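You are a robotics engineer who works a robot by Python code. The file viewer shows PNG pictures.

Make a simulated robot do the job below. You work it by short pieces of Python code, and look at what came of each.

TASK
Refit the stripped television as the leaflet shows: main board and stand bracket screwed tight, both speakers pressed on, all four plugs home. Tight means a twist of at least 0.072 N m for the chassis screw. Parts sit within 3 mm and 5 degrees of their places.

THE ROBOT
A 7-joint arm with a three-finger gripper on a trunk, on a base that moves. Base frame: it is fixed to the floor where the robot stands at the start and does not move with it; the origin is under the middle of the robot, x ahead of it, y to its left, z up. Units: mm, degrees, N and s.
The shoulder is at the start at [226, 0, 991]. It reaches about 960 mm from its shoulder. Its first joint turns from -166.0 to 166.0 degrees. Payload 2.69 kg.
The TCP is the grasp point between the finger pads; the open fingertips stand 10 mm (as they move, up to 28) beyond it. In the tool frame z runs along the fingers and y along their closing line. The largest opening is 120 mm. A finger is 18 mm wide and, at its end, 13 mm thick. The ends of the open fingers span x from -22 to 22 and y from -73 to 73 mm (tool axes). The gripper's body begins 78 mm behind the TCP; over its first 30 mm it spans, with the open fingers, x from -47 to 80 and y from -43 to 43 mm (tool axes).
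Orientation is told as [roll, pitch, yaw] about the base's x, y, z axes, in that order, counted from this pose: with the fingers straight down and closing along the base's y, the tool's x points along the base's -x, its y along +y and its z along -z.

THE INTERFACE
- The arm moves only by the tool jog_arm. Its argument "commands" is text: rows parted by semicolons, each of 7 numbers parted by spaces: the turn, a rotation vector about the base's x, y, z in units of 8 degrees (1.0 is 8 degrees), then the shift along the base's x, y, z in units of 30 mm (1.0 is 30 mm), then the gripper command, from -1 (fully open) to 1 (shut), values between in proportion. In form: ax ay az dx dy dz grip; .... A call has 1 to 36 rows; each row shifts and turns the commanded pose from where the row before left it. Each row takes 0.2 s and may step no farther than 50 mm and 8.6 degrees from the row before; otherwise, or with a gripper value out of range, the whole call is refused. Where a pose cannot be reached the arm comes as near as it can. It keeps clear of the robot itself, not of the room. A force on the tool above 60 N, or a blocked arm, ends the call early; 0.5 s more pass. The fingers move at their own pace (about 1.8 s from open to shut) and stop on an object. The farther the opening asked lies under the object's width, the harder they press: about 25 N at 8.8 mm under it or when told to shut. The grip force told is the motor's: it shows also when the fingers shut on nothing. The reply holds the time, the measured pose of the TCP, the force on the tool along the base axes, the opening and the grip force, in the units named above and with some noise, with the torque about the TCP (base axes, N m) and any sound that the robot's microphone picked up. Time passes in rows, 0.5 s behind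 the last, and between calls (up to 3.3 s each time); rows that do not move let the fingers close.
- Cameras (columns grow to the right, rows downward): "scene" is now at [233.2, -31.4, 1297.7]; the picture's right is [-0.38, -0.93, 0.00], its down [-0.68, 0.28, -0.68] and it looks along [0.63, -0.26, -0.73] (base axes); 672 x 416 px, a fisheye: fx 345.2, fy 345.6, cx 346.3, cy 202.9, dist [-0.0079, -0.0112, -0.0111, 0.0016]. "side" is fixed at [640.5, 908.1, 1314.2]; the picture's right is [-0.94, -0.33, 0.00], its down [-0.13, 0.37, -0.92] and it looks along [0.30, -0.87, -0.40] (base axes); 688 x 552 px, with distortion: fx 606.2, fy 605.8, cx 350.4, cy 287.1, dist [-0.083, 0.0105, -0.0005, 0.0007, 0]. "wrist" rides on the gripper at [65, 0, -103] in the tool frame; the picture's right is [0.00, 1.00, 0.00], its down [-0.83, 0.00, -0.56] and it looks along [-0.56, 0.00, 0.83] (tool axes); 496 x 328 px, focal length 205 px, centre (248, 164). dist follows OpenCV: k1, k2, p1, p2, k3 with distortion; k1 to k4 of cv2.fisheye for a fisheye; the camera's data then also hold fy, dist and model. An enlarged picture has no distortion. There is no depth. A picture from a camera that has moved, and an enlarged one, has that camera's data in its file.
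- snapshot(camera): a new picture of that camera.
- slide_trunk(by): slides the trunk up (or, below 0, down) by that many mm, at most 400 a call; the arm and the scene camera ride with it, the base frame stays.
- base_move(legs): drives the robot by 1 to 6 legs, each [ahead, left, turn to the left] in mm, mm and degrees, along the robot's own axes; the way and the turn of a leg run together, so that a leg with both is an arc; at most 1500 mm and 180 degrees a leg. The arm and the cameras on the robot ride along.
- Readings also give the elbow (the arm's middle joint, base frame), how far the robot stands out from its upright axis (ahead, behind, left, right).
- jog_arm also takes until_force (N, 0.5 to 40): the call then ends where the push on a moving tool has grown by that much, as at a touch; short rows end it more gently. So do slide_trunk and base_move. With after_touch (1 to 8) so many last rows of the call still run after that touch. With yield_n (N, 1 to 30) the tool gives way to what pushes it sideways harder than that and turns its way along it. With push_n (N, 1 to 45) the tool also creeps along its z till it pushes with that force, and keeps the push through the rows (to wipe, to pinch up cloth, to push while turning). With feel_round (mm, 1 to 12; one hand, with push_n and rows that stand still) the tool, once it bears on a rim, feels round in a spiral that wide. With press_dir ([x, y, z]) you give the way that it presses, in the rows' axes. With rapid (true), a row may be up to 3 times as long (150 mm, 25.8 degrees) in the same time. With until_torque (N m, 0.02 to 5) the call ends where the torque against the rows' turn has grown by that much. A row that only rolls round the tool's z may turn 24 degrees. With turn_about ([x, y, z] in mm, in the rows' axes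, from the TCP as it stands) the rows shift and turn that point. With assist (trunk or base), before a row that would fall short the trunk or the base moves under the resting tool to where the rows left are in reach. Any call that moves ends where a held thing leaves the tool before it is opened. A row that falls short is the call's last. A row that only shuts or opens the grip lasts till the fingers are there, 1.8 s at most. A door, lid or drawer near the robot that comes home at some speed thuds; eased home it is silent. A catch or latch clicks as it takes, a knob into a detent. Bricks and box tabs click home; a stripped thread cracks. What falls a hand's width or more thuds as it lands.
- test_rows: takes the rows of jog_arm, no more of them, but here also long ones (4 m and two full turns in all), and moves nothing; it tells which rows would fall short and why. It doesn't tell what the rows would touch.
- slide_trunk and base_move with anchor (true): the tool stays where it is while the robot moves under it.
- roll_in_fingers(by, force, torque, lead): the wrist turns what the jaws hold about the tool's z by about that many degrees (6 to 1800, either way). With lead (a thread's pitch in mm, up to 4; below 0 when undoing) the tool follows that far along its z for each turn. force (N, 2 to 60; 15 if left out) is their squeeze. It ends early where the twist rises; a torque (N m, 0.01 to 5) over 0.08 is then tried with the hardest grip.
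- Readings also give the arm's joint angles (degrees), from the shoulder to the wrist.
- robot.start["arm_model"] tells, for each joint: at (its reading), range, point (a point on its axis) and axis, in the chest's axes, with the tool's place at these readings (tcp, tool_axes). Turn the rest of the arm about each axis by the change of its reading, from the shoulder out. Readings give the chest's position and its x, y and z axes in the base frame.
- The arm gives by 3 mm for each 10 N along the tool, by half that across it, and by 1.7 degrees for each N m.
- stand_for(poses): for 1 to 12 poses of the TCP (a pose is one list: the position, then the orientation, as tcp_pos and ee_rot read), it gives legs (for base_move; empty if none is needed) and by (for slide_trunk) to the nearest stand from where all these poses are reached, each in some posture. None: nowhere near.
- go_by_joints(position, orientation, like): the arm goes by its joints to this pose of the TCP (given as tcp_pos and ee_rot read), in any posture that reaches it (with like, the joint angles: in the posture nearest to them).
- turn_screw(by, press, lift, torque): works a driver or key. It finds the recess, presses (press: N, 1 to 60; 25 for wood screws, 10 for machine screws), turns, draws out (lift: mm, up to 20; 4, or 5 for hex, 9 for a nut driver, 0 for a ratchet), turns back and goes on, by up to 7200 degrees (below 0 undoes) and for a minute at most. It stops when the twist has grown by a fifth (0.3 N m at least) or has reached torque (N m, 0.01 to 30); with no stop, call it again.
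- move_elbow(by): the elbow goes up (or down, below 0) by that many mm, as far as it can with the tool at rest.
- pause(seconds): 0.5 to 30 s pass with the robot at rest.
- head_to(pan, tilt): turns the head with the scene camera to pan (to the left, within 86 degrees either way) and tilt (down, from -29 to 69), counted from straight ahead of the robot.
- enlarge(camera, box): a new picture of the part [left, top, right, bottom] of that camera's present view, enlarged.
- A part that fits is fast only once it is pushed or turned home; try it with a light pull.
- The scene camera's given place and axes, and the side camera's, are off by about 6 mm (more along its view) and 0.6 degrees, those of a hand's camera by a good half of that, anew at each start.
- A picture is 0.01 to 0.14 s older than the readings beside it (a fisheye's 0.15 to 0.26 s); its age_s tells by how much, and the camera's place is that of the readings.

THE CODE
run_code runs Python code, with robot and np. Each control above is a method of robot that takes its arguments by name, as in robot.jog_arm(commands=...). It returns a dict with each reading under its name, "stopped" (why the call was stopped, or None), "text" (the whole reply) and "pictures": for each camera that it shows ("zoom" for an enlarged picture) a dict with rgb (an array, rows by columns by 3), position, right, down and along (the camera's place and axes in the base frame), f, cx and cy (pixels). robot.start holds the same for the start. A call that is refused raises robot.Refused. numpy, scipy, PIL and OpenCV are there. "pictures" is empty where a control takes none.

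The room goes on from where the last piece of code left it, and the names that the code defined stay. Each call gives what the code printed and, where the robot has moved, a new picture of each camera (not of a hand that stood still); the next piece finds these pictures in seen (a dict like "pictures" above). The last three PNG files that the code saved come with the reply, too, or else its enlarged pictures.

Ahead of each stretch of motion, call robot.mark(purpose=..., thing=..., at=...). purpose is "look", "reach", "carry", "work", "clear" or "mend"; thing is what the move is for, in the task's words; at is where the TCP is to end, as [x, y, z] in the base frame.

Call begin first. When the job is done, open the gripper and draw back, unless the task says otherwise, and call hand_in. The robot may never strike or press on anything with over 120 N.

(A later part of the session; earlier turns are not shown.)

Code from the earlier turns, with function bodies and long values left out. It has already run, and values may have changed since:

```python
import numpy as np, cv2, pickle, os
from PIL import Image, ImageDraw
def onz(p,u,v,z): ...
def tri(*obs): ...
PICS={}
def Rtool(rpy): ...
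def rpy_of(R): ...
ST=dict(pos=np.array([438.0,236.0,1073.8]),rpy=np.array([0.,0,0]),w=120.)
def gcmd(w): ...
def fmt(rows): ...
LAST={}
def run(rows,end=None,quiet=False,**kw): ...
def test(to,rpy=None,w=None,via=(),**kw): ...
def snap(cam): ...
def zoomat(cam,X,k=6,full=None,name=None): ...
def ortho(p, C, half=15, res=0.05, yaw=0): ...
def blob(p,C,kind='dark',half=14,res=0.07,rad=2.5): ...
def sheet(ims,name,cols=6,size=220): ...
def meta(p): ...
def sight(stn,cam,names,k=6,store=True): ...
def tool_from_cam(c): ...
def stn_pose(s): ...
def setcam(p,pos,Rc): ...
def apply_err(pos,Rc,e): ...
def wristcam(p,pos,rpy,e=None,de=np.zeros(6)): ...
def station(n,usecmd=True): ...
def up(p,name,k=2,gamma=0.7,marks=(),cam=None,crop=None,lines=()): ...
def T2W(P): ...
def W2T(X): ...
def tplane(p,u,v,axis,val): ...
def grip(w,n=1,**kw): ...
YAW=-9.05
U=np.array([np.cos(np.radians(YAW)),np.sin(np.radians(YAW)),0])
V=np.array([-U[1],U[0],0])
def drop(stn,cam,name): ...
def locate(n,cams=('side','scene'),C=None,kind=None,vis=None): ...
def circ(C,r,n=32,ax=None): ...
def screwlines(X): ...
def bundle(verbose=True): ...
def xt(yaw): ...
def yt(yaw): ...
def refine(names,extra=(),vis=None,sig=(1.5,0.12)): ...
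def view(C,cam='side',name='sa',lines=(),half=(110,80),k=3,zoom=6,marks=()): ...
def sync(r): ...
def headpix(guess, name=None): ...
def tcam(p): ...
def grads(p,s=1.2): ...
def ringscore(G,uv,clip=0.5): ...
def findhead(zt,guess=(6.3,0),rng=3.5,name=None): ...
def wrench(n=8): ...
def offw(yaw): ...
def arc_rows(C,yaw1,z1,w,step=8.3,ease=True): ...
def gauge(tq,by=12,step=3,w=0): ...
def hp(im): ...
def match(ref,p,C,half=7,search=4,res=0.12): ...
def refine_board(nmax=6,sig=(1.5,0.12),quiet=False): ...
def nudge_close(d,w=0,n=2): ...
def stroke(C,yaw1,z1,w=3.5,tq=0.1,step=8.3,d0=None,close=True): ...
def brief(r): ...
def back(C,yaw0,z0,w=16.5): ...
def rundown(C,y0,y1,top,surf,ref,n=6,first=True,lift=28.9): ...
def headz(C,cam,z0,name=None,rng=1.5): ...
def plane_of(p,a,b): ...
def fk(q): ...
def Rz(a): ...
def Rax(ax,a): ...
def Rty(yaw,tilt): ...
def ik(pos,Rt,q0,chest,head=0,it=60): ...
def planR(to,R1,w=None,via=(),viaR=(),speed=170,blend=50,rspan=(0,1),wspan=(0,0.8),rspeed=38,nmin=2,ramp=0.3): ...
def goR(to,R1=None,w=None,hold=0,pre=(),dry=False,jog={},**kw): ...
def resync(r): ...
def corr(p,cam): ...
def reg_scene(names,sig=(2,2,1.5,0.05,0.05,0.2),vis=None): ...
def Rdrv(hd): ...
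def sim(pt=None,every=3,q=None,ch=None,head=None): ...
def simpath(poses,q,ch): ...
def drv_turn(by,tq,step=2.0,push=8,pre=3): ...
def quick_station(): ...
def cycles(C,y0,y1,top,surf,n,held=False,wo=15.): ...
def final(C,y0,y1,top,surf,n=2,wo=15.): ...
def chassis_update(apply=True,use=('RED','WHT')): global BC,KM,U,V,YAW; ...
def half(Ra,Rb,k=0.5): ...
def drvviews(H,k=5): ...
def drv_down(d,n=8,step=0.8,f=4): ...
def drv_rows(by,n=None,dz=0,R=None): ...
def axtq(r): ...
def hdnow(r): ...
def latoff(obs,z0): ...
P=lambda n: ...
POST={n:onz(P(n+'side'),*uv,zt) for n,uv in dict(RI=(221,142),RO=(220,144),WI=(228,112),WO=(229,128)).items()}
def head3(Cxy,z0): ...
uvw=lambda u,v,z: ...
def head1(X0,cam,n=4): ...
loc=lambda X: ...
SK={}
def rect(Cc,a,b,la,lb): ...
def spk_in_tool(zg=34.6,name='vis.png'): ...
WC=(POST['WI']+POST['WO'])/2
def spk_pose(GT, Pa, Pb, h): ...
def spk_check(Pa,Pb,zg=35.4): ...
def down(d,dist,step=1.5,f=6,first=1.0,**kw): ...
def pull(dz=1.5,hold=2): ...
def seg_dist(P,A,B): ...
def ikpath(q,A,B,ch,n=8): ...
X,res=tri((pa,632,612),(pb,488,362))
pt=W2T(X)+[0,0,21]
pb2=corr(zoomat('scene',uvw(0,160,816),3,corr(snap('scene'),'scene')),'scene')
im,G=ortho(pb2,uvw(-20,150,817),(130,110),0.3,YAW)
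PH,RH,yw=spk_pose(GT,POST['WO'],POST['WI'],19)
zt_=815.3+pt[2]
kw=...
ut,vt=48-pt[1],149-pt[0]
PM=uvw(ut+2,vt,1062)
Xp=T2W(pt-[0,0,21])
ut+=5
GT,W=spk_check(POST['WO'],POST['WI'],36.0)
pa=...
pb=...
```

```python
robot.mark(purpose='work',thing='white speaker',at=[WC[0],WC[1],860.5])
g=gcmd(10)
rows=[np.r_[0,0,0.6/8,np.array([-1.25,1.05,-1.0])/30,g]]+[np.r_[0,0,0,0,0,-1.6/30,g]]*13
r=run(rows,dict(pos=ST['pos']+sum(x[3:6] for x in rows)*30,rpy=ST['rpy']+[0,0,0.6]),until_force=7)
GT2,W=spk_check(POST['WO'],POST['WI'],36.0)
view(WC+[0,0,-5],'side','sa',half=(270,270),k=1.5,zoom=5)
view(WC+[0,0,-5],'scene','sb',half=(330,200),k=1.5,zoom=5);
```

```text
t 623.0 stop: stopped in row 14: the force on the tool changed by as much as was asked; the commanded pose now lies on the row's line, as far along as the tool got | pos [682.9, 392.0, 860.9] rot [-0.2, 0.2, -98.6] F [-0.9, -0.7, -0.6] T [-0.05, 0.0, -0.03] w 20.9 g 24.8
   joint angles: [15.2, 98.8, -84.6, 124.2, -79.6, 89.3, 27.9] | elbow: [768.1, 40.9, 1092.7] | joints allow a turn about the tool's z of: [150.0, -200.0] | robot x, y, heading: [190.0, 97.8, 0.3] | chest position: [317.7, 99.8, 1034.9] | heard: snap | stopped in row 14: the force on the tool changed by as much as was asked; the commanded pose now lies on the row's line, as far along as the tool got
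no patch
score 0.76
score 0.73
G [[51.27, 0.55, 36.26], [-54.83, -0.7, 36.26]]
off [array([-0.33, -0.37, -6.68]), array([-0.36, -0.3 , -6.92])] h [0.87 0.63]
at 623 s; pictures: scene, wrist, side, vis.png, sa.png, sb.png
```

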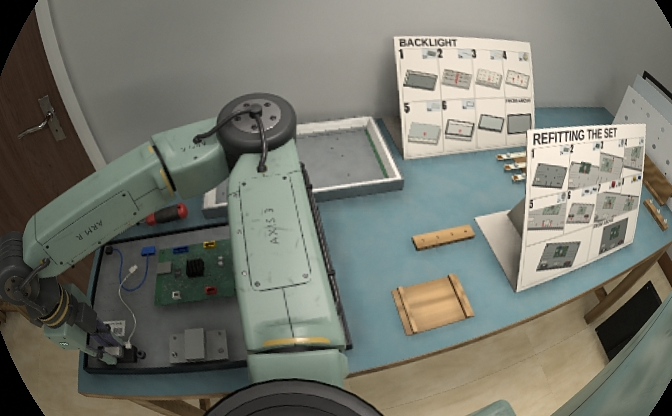

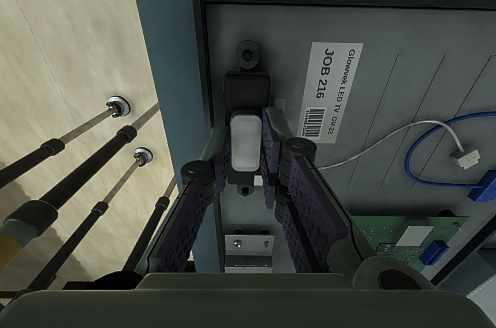

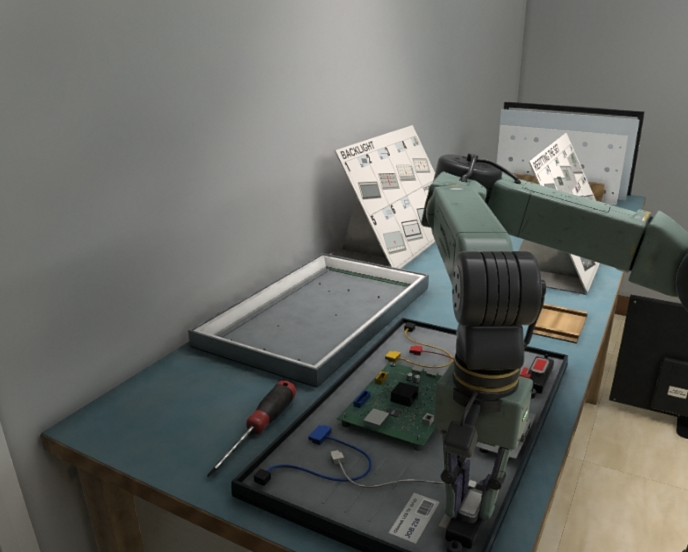

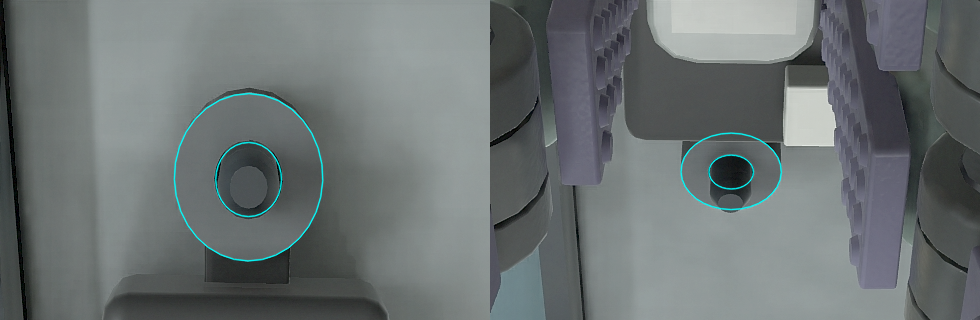

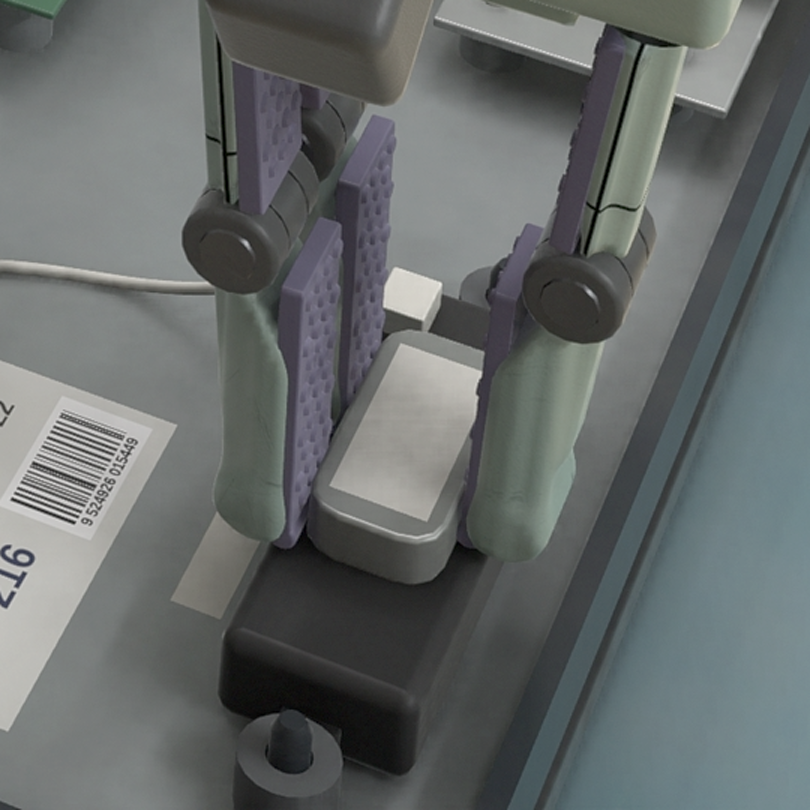

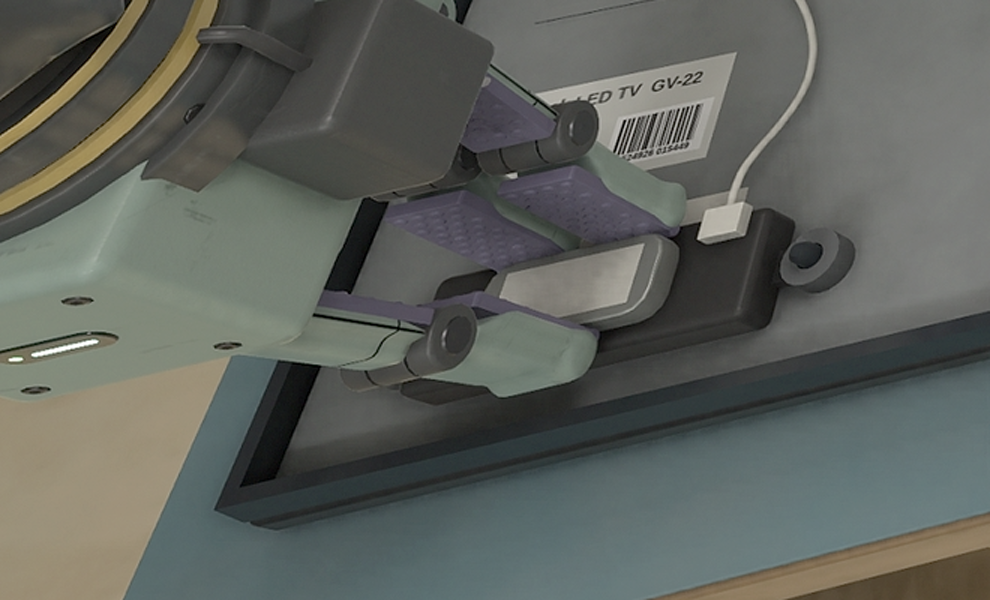

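```python
r=pull(1.5)
chassis_update(apply=False)
Xw=uvw(30,146,820)
pa=view(Xw,'side','sa',half=(110,90),k=4,zoom=6); pb=view(Xw,'scene','sb',half=(110,90),k=4,zoom=6)
PICS['wpl_s']=pa; PICS['wpl_h']=pb
pc=view(uvw(72,112,820),'side','sc',half=(110,90),k=4,zoom=6)
```

```text
t 623.8 stop: None | pos [682.9, 392.0, 860.9] rot [-0.2, 0.2, -98.7] F [1.7, -2.4, -5.3] T [-0.01, -0.03, -0.04] w 20.9 g 24.1
   mean force: [2.25, -1.3, -4.99] | joint angles: [15.2, 98.9, -84.6, 124.2, -79.6, 89.4, 28.0] | elbow: [770.5, 40.2, 1094.9] | joints allow a turn about the tool's z of: [150.0, -200.0] | robot x, y, heading: [190.0, 97.8, 0.3] | chest position: [318.4, 100.1, 1034.3]
n 15 turn 0.005 shift at K1 [-0.01 -0.02  0.  ] at board [-0.02 -0.01  0.  ] res 0.03
at 624 s; pictures: scene, wrist, side, sa.png, sb.png, sc.png
```

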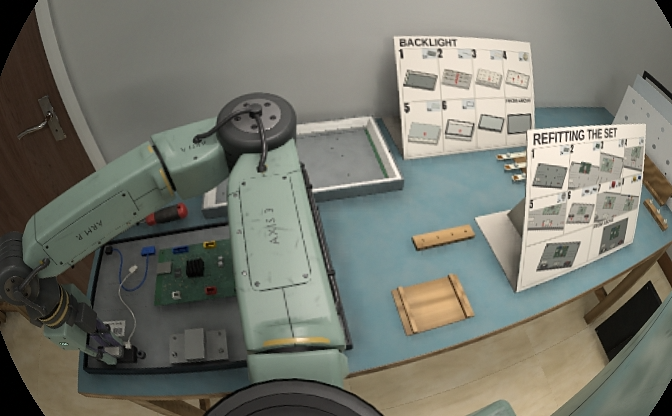

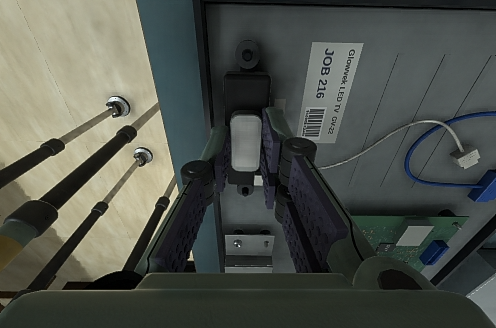

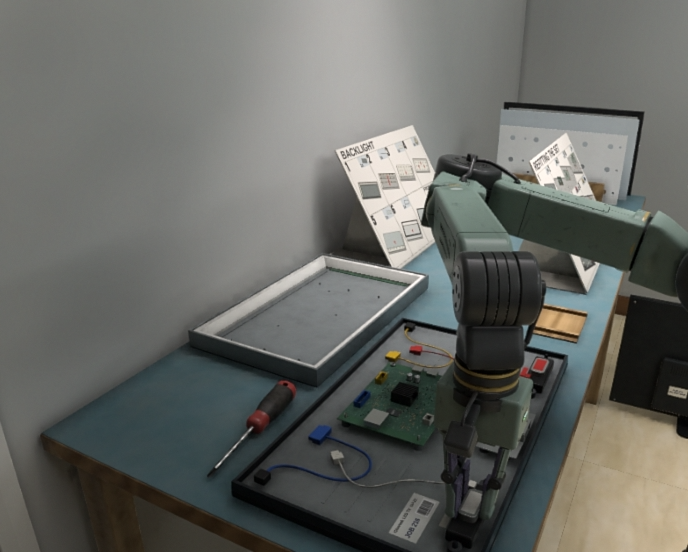

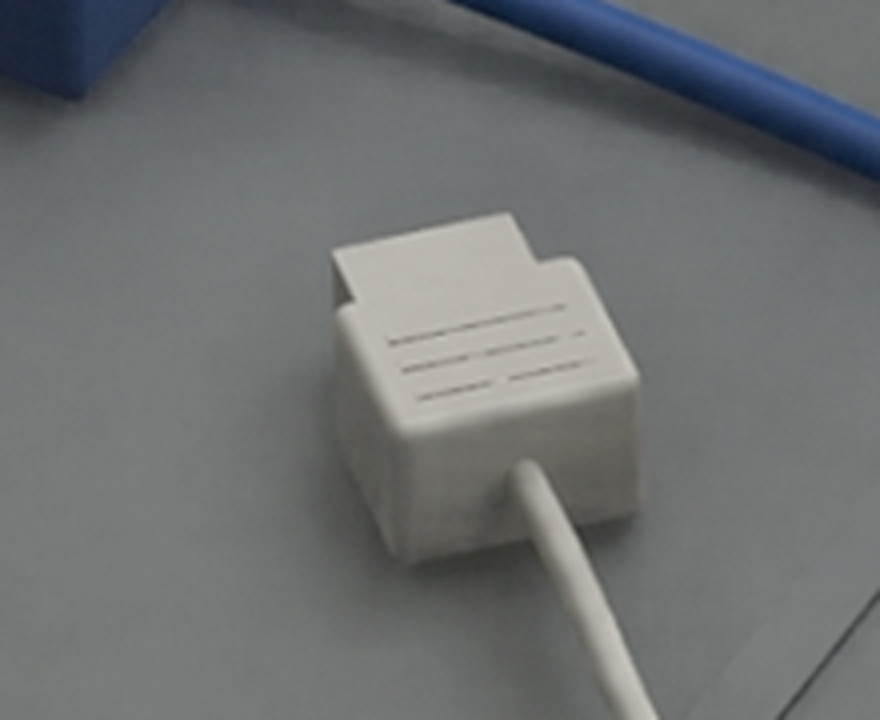

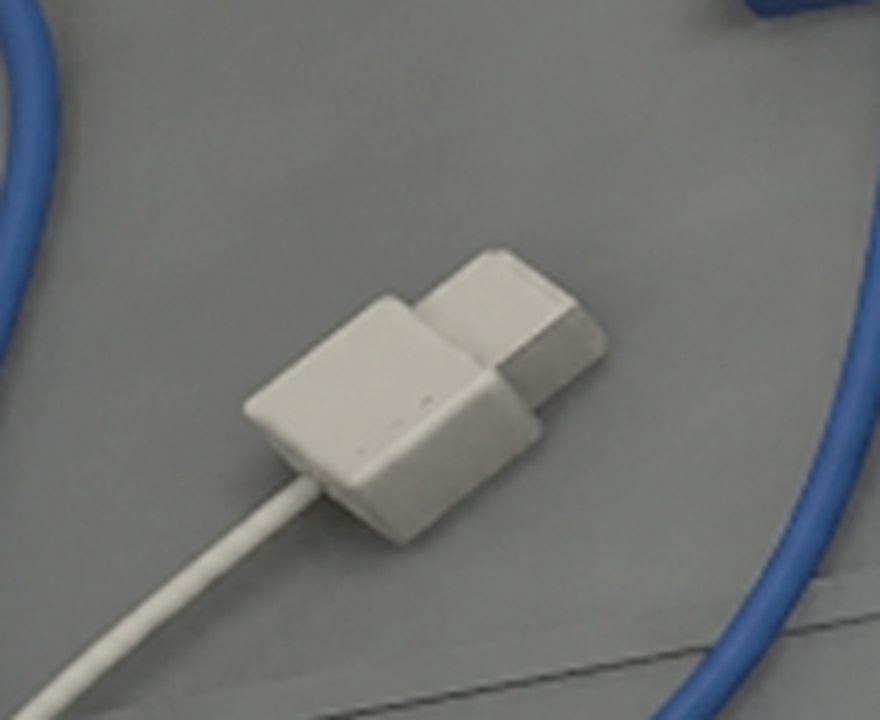

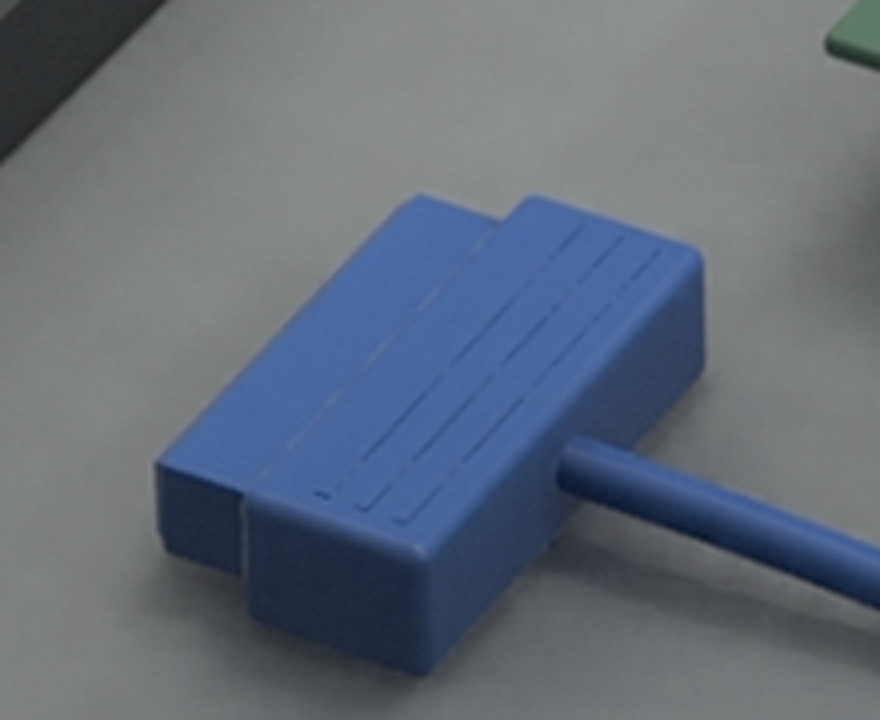

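```python
pts=dict(rl=((402,436),(245,408)),rr=((637,380),(347,487)),fr=((576,256),(495,372)),fl=((335,306),(390,293)),rrb=((638,517),(402,545)),nl=((331,251),(487,251)),nr=((510,212),(570,304)))
Q={k:tri((pa,*a),(pb,*b)) for k,(a,b) in pts.items()}
for k,v in Q.items(): print(k,v[0],loc(v[0]),v[1])
Q={k:v[0] for k,v in Q.items()}
n=np.linalg.norm; print('W',n(Q['rl']-Q['rr']),n(Q['fl']-Q['fr']),'L',n(Q['rl']-Q['fl']),n(Q['rr']-Q['fr']),'nose W',n(Q['nl']-Q['nr']),'tot',n(((Q['nl']+Q['nr'])-(Q['rl']+Q['rr']))[:2]/2))
for k,uv,z in [('rear l top',(428,556),824.3),('rear r top',(705,250),824.3),('front l top',(243,493),824.3),('front r top',(532,192),824.3),('rear l bot',(426,678),815.3),('front l bot',(250,617),815.3),('nose l top',(156,462),822.8),('nose r top',(418,194),822.8)]: print(k,loc(onz(pc,*uv,z)))
```

```text
rl [858.66 353.89 824.17] [ 26.22 156.78 824.17] [0.07, 0.07]
rr [848.24 346.04 824.51] [ 17.16 147.38 824.51] [0.16, 0.16]
fr [855.18 336.77 823.91] [ 25.48 139.33 823.91] [0.02, 0.02]
fl [865.94 344.77 823.76] [ 34.84 148.92 823.76] [0.1, 0.1]
rrb [848.17 346.43 815.85] [ 17.04 147.75 815.85] [0.05, 0.05]
nl [868.45 338.92 822.32] [ 38.24 143.54 822.32] [0.08, 0.08]
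nr [860.61 332.63 822.42] [ 31.5  136.1  822.42] [0.11, 0.11]
W 13.055473967755209 13.405447189429339 L 11.672959470204498 11.598867913072308 nose W 10.042644187789483 tot 18.001422978122417
rear l top [ 60.82 132.08 824.3 ]
rear r top [ 61.16 101.   824.3 ]
front l top [ 72.7  132.19 824.3 ]
front r top [ 72.58 100.98 824.3 ]
rear l bot [ 61.57 131.42 815.3 ]
front l bot [ 72.95 131.5  815.3 ]
nose l top [ 79.48 130.49 822.8 ]
nose r top [ 79.31 102.5  822.8 ]
at 624 s; pictures: none, as the robot has not moved
```

```python
PW=dict(white=14.,red=18.,yellow=22.2,blue=32.)
def plug_lines(O,n,wv,W,nose=8.0):
    # O: centre of the rear face, n: nose direction, wv: width direction
    t=np.cross(n,wv); L=[]
    def ring(s,w,h): return [O+s*n+a*w/2*wv+b*h/2*t for a,b in [(1,1),(1,-1),(-1,-1),(-1,1),(1,1)]]
    for ra,rb in [(ring(0,W,9),ring(12,W,9)),(ring(12,W-4,6),ring(18.6,W-4,6))]:
        L+=[ra,rb]+[[ra[i],rb[i]] for i in range(4)]
    return L
hv=lambda a: np.array([np.cos(np.radians(a)),np.sin(np.radians(a)),0])
d=(Q['nl']+Q['nr']-Q['rl']-Q['rr']); wv=Q['rl']-Q['rr']+Q['fl']-Q['fr']+Q['nl']-Q['nr']
hd=(np.degrees(np.arctan2(d[1],d[0]))+np.degrees(np.arctan2(wv[1],wv[0]))-90)/2; print(hd)
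OW=np.r_[((Q['rl']+Q['rr']+Q['fl']+Q['fr'])/4)[:2],819.8]-6*hv(hd)
robot.mark(purpose='clear',thing='white speaker',at=(ST['pos']+[0,0,40]).tolist())
r=grip(32,1,quiet=True)
PGp=np.r_[(OW-1.5*hv(hd))[:2],844.2]
robot.mark(purpose='reach',thing='white plug',at=PGp.tolist())
PHp=PGp+6*hv(hd)+[0,0,13]
ST['rpy']=np.array([-0.2,0.2,-98.65])
r=goR(PHp,Rty(hd,0),22,via=[ST['pos']+[0,0,42],PHp+[0,0,28]],blend=25,rspan=(0.2,0.85),wspan=(0.3,0.8),speed=150,hold=1)
quick_station(); refine_board(); print(T2W([0,0,0]),PHp)
L=plug_lines(OW,hv(hd),hv(hd+90),14)
pw=view(OW+6*hv(hd),'wrist','sw',half=(248,164),k=2,zoom=4,lines=L)
pa=view(OW+6*hv(hd)+[0,0,5],'side','sa',half=(240,180),k=2,zoom=6,lines=L)
```

```text
-52.345344670693294
t 627.8 stop: None | pos [855.4, 349.1, 857.8] rot [-0.1, -0.1, -51.9] F [0.3, -0.1, 0.3] T [0.02, 0.0, 0.04] w 23.1 g 0.1
   joint angles: [21.6, 93.7, -84.6, 102.3, -85.2, 94.6, -47.0] | elbow: [765.0, -3.8, 1064.9] | joints allow a turn about the tool's z of: [220.0, -120.0] | robot x, y, heading: [190.0, 97.8, 0.3] | chest position: [318.1, 100.0, 1034.4]
refined 2 pos [855.92 348.69 857.17] de [-0.17  0.08 -0.45  0.02 -0.01  0.05] rms 0.02
[855.92 348.69 857.17] [856.09 346.55 857.2 ]
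at 628 s; pictures: scene, wrist, side, sw.png, sa.png
```

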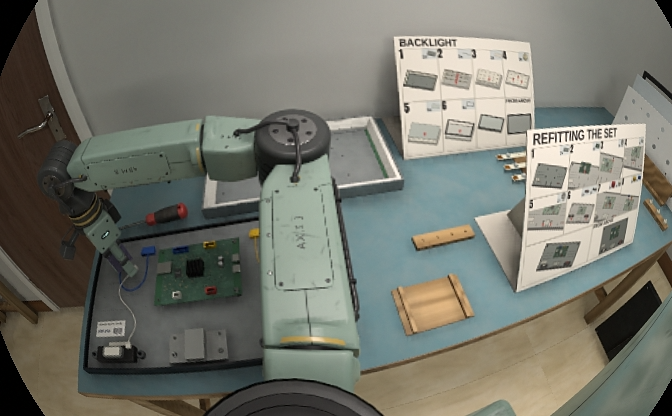

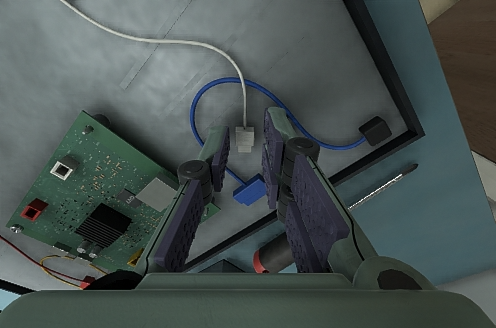

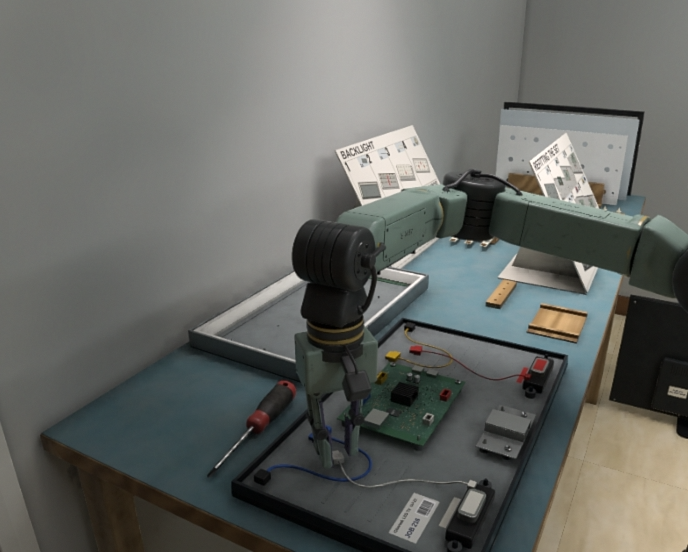

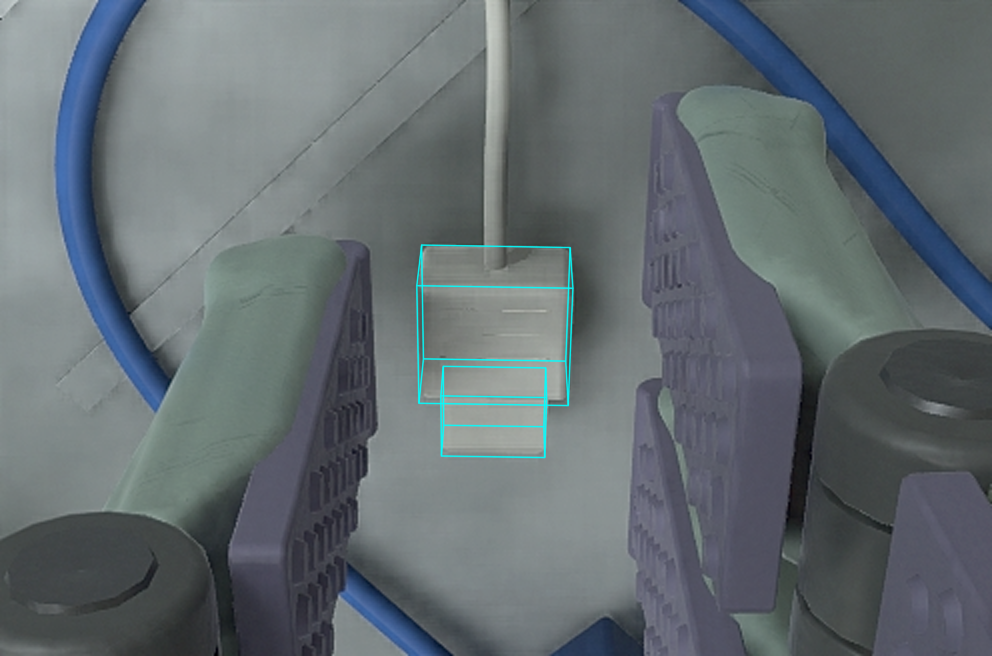

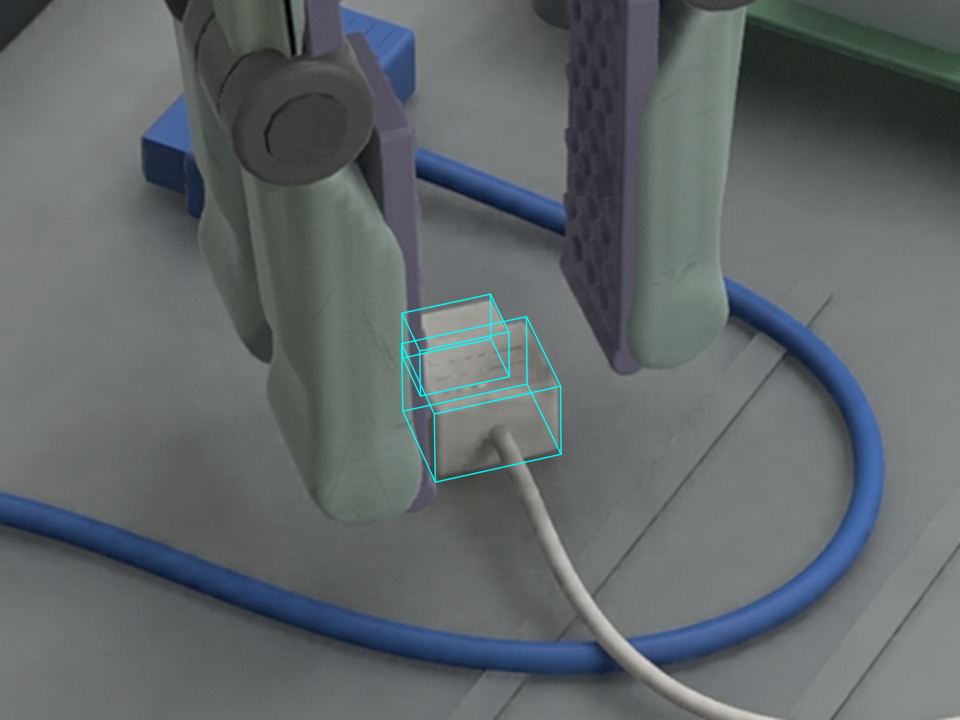

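```python
print(W2T(OW),[W2T(onz(pw,*uv,817.5)).round(1).tolist() for uv in [(690,10),(770,85),(826,146),(900,235)]])
ST['pos']=T2W([0,0,0]); hd=-52.0
PGp=np.r_[(OW-1.5*hv(hd))[:2],844.2]
r=goR(PGp,None,19,via=[PGp+5*hv(hd)+[0,0,1.0]],blend=3,speed=35,wspan=(0,0.5),hold=1)
quick_station(); refine_board(); print(T2W([0,0,0]),PGp,W2T(OW))
pw=view(OW+6*hv(hd),'wrist','sw',half=(248,164),k=2,zoom=4,lines=L)
```

```text
[ 2.78 -1.08 37.37] [[25.5, 15.5, 39.6], [19.1, 23.0, 39.6], [13.6, 28.5, 39.6], [5.1, 36.3, 39.6]]
t 628.8 stop: None | pos [853.1, 349.2, 844.5] rot [-0.1, -0.1, -51.9] F [0.3, -0.4, 0.5] T [0.03, -0.05, -0.04] w 18.8 g 0.1
   joint angles: [21.6, 91.6, -85.3, 103.2, -87.4, 94.4, -46.3] | elbow: [765.2, 4.0, 1051.7] | joints allow a turn about the tool's z of: [220.0, -120.0] | robot x, y, heading: [190.0, 97.8, 0.3] | chest position: [318.4, 99.9, 1038.8]
refined 2 pos [852.6  349.33 843.81] de [-0.3   0.01  0.38 -0.    0.    0.03] rms 0.02
[852.6  349.33 843.81] [852.42 351.3  844.2 ] [ 0.21  1.13 24.01]
at 629 s; pictures: scene, wrist, side, sw.png
```

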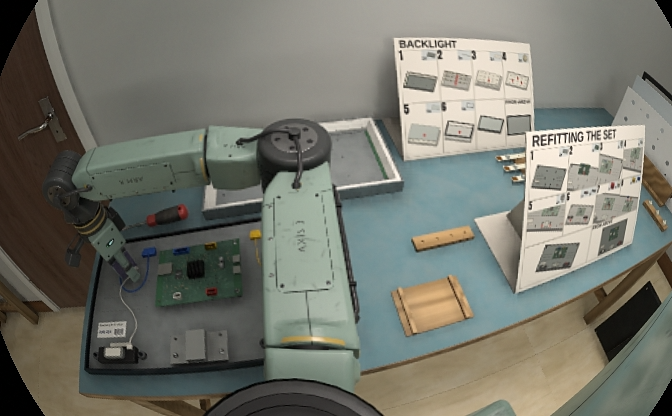

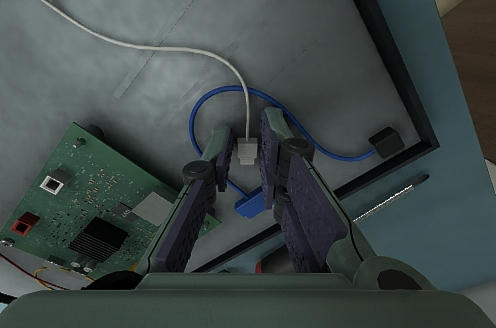

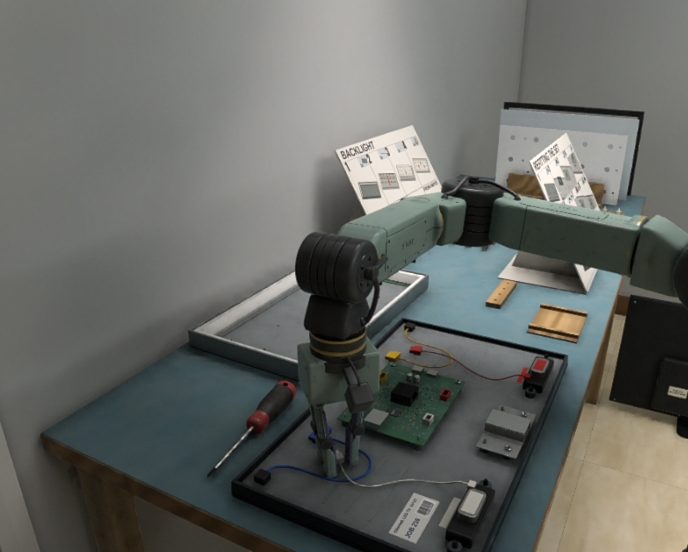

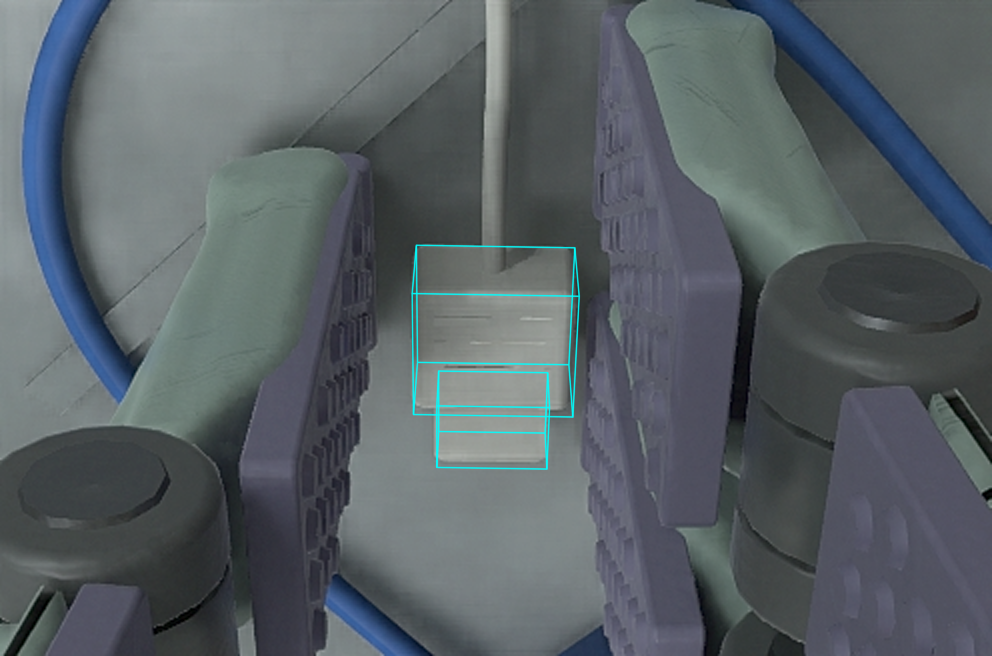

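```python
d=Rtool(ST['rpy'])@np.array([1.6,0.8,0]); 
r=run([np.r_[0,0,0,d/30,gcmd(19)],np.r_[np.zeros(6),gcmd(11.7)],np.r_[np.zeros(6),gcmd(11.7)]],dict(pos=T2W([0,0,0])+d,w=11.7))
quick_station(); refine_board(); print(T2W([0,0,0]),W2T(OW))
pw=view(OW+6*hv(hd),'wrist','sw',half=(248,164),k=2,zoom=4,lines=L)
pa=view(OW+6*hv(hd)+[0,0,5],'side','sa',half=(160,120),k=3,zoom=6,lines=L)
```

```text
t 629.7 stop: None | pos [851.6, 350.2, 845.5] rot [-0.1, -0.1, -51.9] F [0.5, 0.0, -0.8] T [0.01, -0.01, 0.03] w 14.4 g 4.6
   mean force: [-0.56, 0.18, -0.28] | joint angles: [21.4, 91.6, -85.3, 103.1, -87.4, 94.4, -46.1] | elbow: [764.7, 0.6, 1052.0] | joints allow a turn about the tool's z of: [220.0, -120.0] | robot x, y, heading: [190.0, 97.8, 0.3] | chest position: [318.5, 99.9, 1038.8]
refined 2 pos [851.77 351.51 844.02] de [ 0.3   1.05 -0.61  0.   -0.01  0.04] rms 0.02
[851.77 351.51 844.02] [-2.02  0.4  24.22]
at 630 s; pictures: scene, wrist, side, sw.png, sa.png
```

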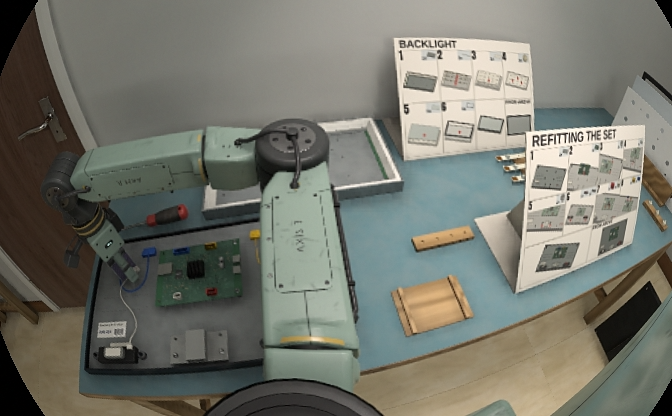

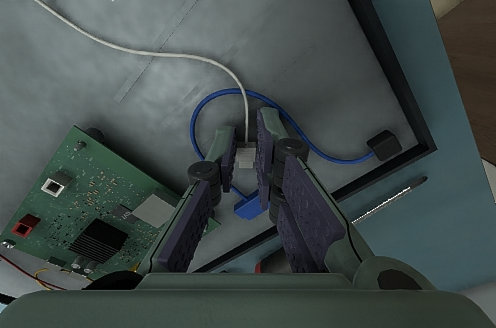

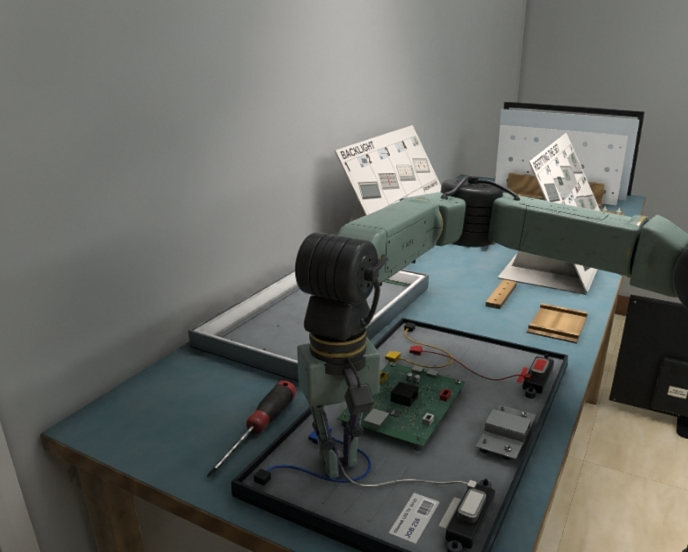

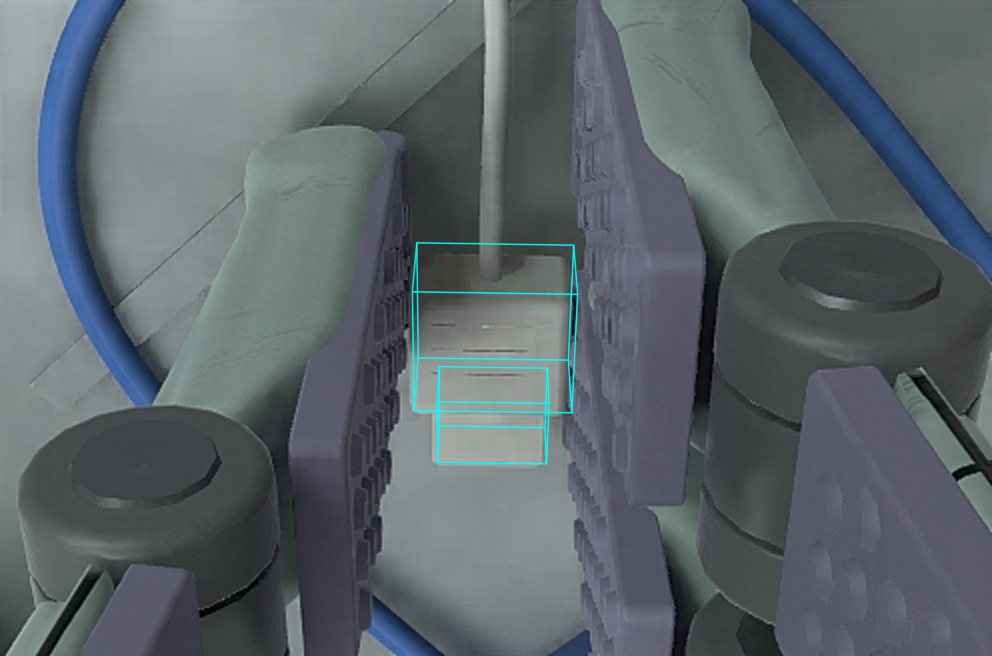

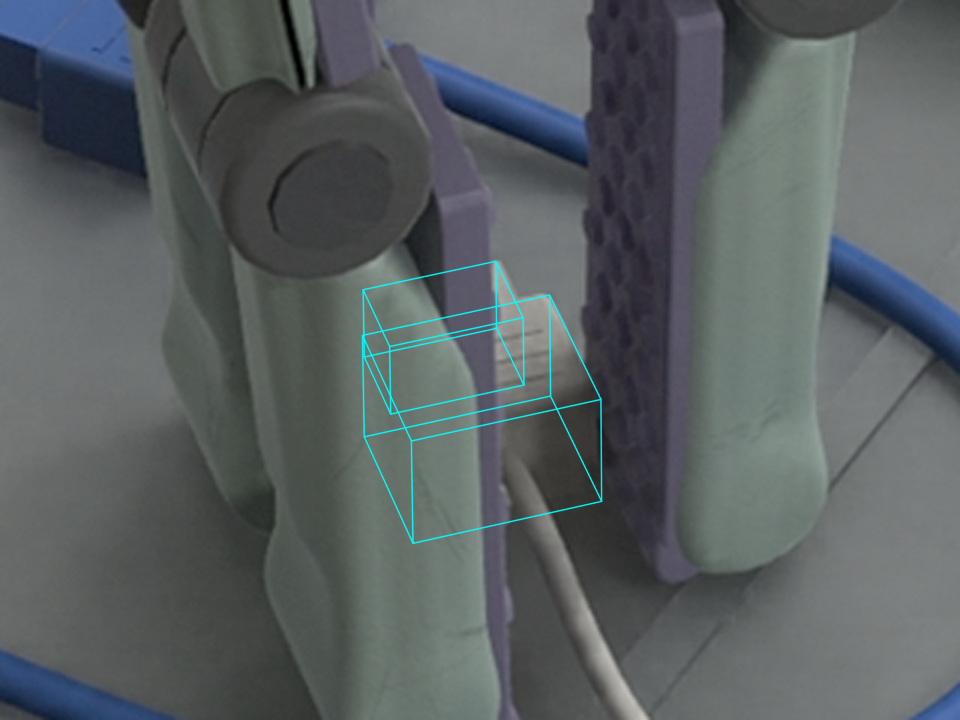

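```python
SK['white'].update(u=-49.95,v=35.85); SK['red'].update(u=-49.9,v=-30.1); SK['blue'].update(u=50.1,v=34.1); SK['yellow'].update(u=50.3,v=-28.0); SZ=837.6
PP=np.array([-6.7,0,23.8]); OT=np.array([-2.7,0,24.2]); NT=np.array([-1.,0,0])
def tool_plug_lines(W): return [[T2W(p) for p in l] for l in plug_lines(OT,NT,np.array([0,1.,0]),W)]
def sock_lines(n):
    s=SK[n]; return [rect(uvw(s['u'],s['v'],SZ),U,V,s['lu'],s['lv'])]
nm='white'; s=SK[nm]
R45=Rty(YAW,45); PT1=uvw(s['u']-21.5,s['v']+2.5,847)-R45@PP
robot.mark(purpose='carry',thing='white plug',at=PT1.tolist())
ST['pos']=T2W([0,0,0]); ST['rpy']=np.array([-0.1,-0.1,-51.9])
kw=dict(via=[ST['pos']+[0,0,52],PT1+[0,0,28]],blend=25,rspan=(0.12,0.85),speed=130)
rows,end=planR(PT1,R45,None,**kw); X,Rs=LAST['traj']
for x,R in zip(X,Rs): print(loc(x+R@[-22,13,28]).round(0),loc(x+R@[-22,0,27]).round(0),loc(x+R@[-9,-13,28]).round(0))
sim(every=4); goR(PT1,R45,dry=True,**kw)
```

```text
[ 45. 148. 816.] [ 36. 138. 817.] [ 18. 138. 816.]
[ 45. 148. 817.] [ 36. 138. 818.] [ 18. 138. 817.]
[ 45. 148. 823.] [ 36. 138. 824.] [ 18. 138. 823.]
[ 45. 148. 834.] [ 36. 138. 835.] [ 18. 138. 834.]
[ 44. 149. 847.] [ 35. 139. 848.] [ 17. 138. 848.]
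[ 37. 146. 860.] [ 30. 135. 861.] [ 11. 132. 863.]
[ 25. 135. 863.] [ 19. 124. 865.] [  1. 120. 868.]
[ 12. 124. 862.] [  7. 112. 864.] [-10. 106. 868.]
[ -1. 112. 861.] [ -5. 100. 863.] [-21.  92. 868.]
[-14. 100. 860.] [-17.  88. 862.] [-32.  79. 868.]
[-28.  88. 860.] [-30.  75. 862.] [-43.  65. 869.]
[-42.  75. 860.] [-42.  62. 862.] [-54.  51. 870.]
[-55.  63. 859.] [-55.  50. 860.] [-65.  37. 869.]
[-62.  54. 850.] [-61.  41. 851.] [-71.  28. 860.]
[-64.  51. 840.] [-63.  38. 841.] [-73.  25. 849.]
[-64.  51. 834.] [-63.  38. 835.] [-73.  25. 844.]
[-64.  51. 833.] [-63.  38. 834.] [-73.  25. 842.]
0 q [ 22.  92. -85. 103. -87.  94. -46.] e 0.0 el [ 766.    2. 1051.] wr [ 852.  352. 1079.] tcp [852. 352. 844.] 
4 q [ 22.  93. -82. 101. -83.  96. -50.] e 0.0 el [ 765.    1. 1064.] wr [ 861.  347. 1111.] tcp [852. 351. 876.] 
8 q [ 29.  87. -77.  99. -66. 102. -73.] e 0.0 el [ 751.  -41. 1028.] wr [ 901.  278. 1112.] tcp [812. 310. 896.] 
12 q [ 33.  82. -79.  98. -51. 111. -94.] e 0.0 el [736. -66. 993.] wr [ 927.  233. 1063.] tcp [765. 260. 895.] 
16 q [ 36.  79. -81. 100. -54. 110. -95.] e 0.0 el [727. -76. 974.] wr [ 920.  224. 1035.] tcp [755. 250. 869.] 
16 every row is in reach
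at 630 s; pictures: scene, wrist, side
```

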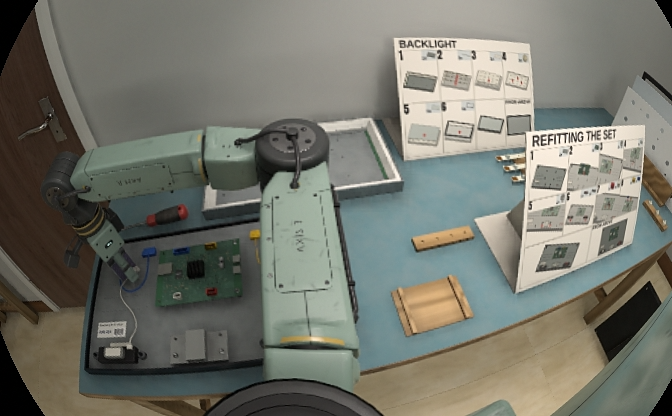

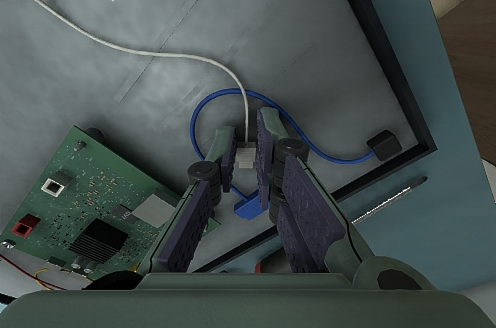

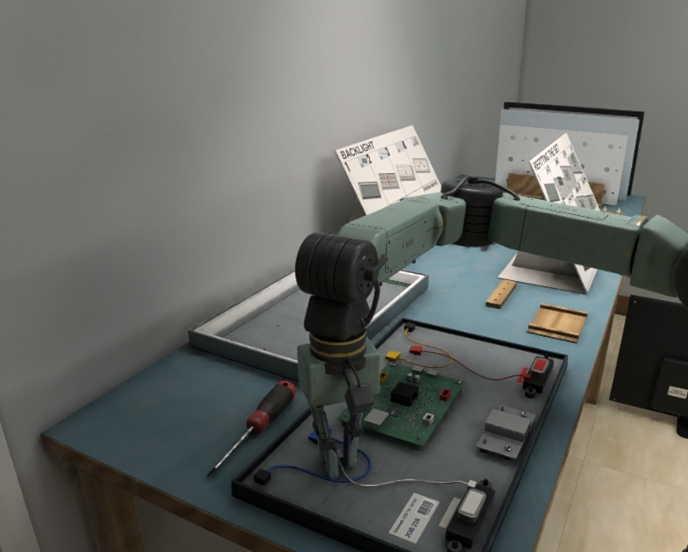

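```python
r=goR(PT1,R45,None,hold=1,**kw)
def plugviews(nm,k=4,ref=True):
    s=SK[nm]
    if ref: quick_station(); refine_board()
    L=tool_plug_lines(PW[nm])+sock_lines(nm); M=(T2W(OT+10*NT)+uvw(s['u'],s['v'],835))/2
    pw=view(M,'wrist','sw',half=(248,164),k=2,zoom=4.5 if nm!='blue' else 4,lines=L)
    pa=view(M,'side','sa',half=(120,100),k=k,zoom=6,lines=L)
    pb=view(M,'scene','sb',half=(120,100),k=k,zoom=6,lines=L)
    print('P',loc(T2W(PP))-[s['u'],s['v'],0],'tip',loc(T2W(OT+20*NT))-[s['u'],s['v'],SZ]); return pw,pa,pb
reg_scene(['WHT'])
pw,pa,pb=plugviews(nm)
```

```text
t 633.3 stop: None | pos [753.8, 250.6, 869.1] rot [0.2, 44.9, -9.4] F [-1.5, -0.1, 0.0] T [0.01, 0.01, -0.02] w 14.4 g 4.6
   joint angles: [36.4, 89.6, -89.6, 100.3, -46.6, 101.9, -101.8] | elbow: [726.7, -83.0, 1033.2] | joints allow a turn about the tool's z of: [300.0, -80.0] | robot x, y, heading: [190.0, 97.8, 0.3] | chest position: [318.0, 99.1, 1035.5]
scene reg [  5.25 -14.13  -0.44  -0.03  -0.02  -0.99] res [ 0.01 -0.01]
refined 1 pos [756.15 250.38 868.47] de [ 1.73  0.09 -0.33  0.   -0.01  0.01] rms 0.0
P [-20.77   2.67 846.89] tip [-9.72  2.67 -2.3 ]
at 633 s; pictures: scene, wrist, side, sw.png, sa.png, sb.png
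```

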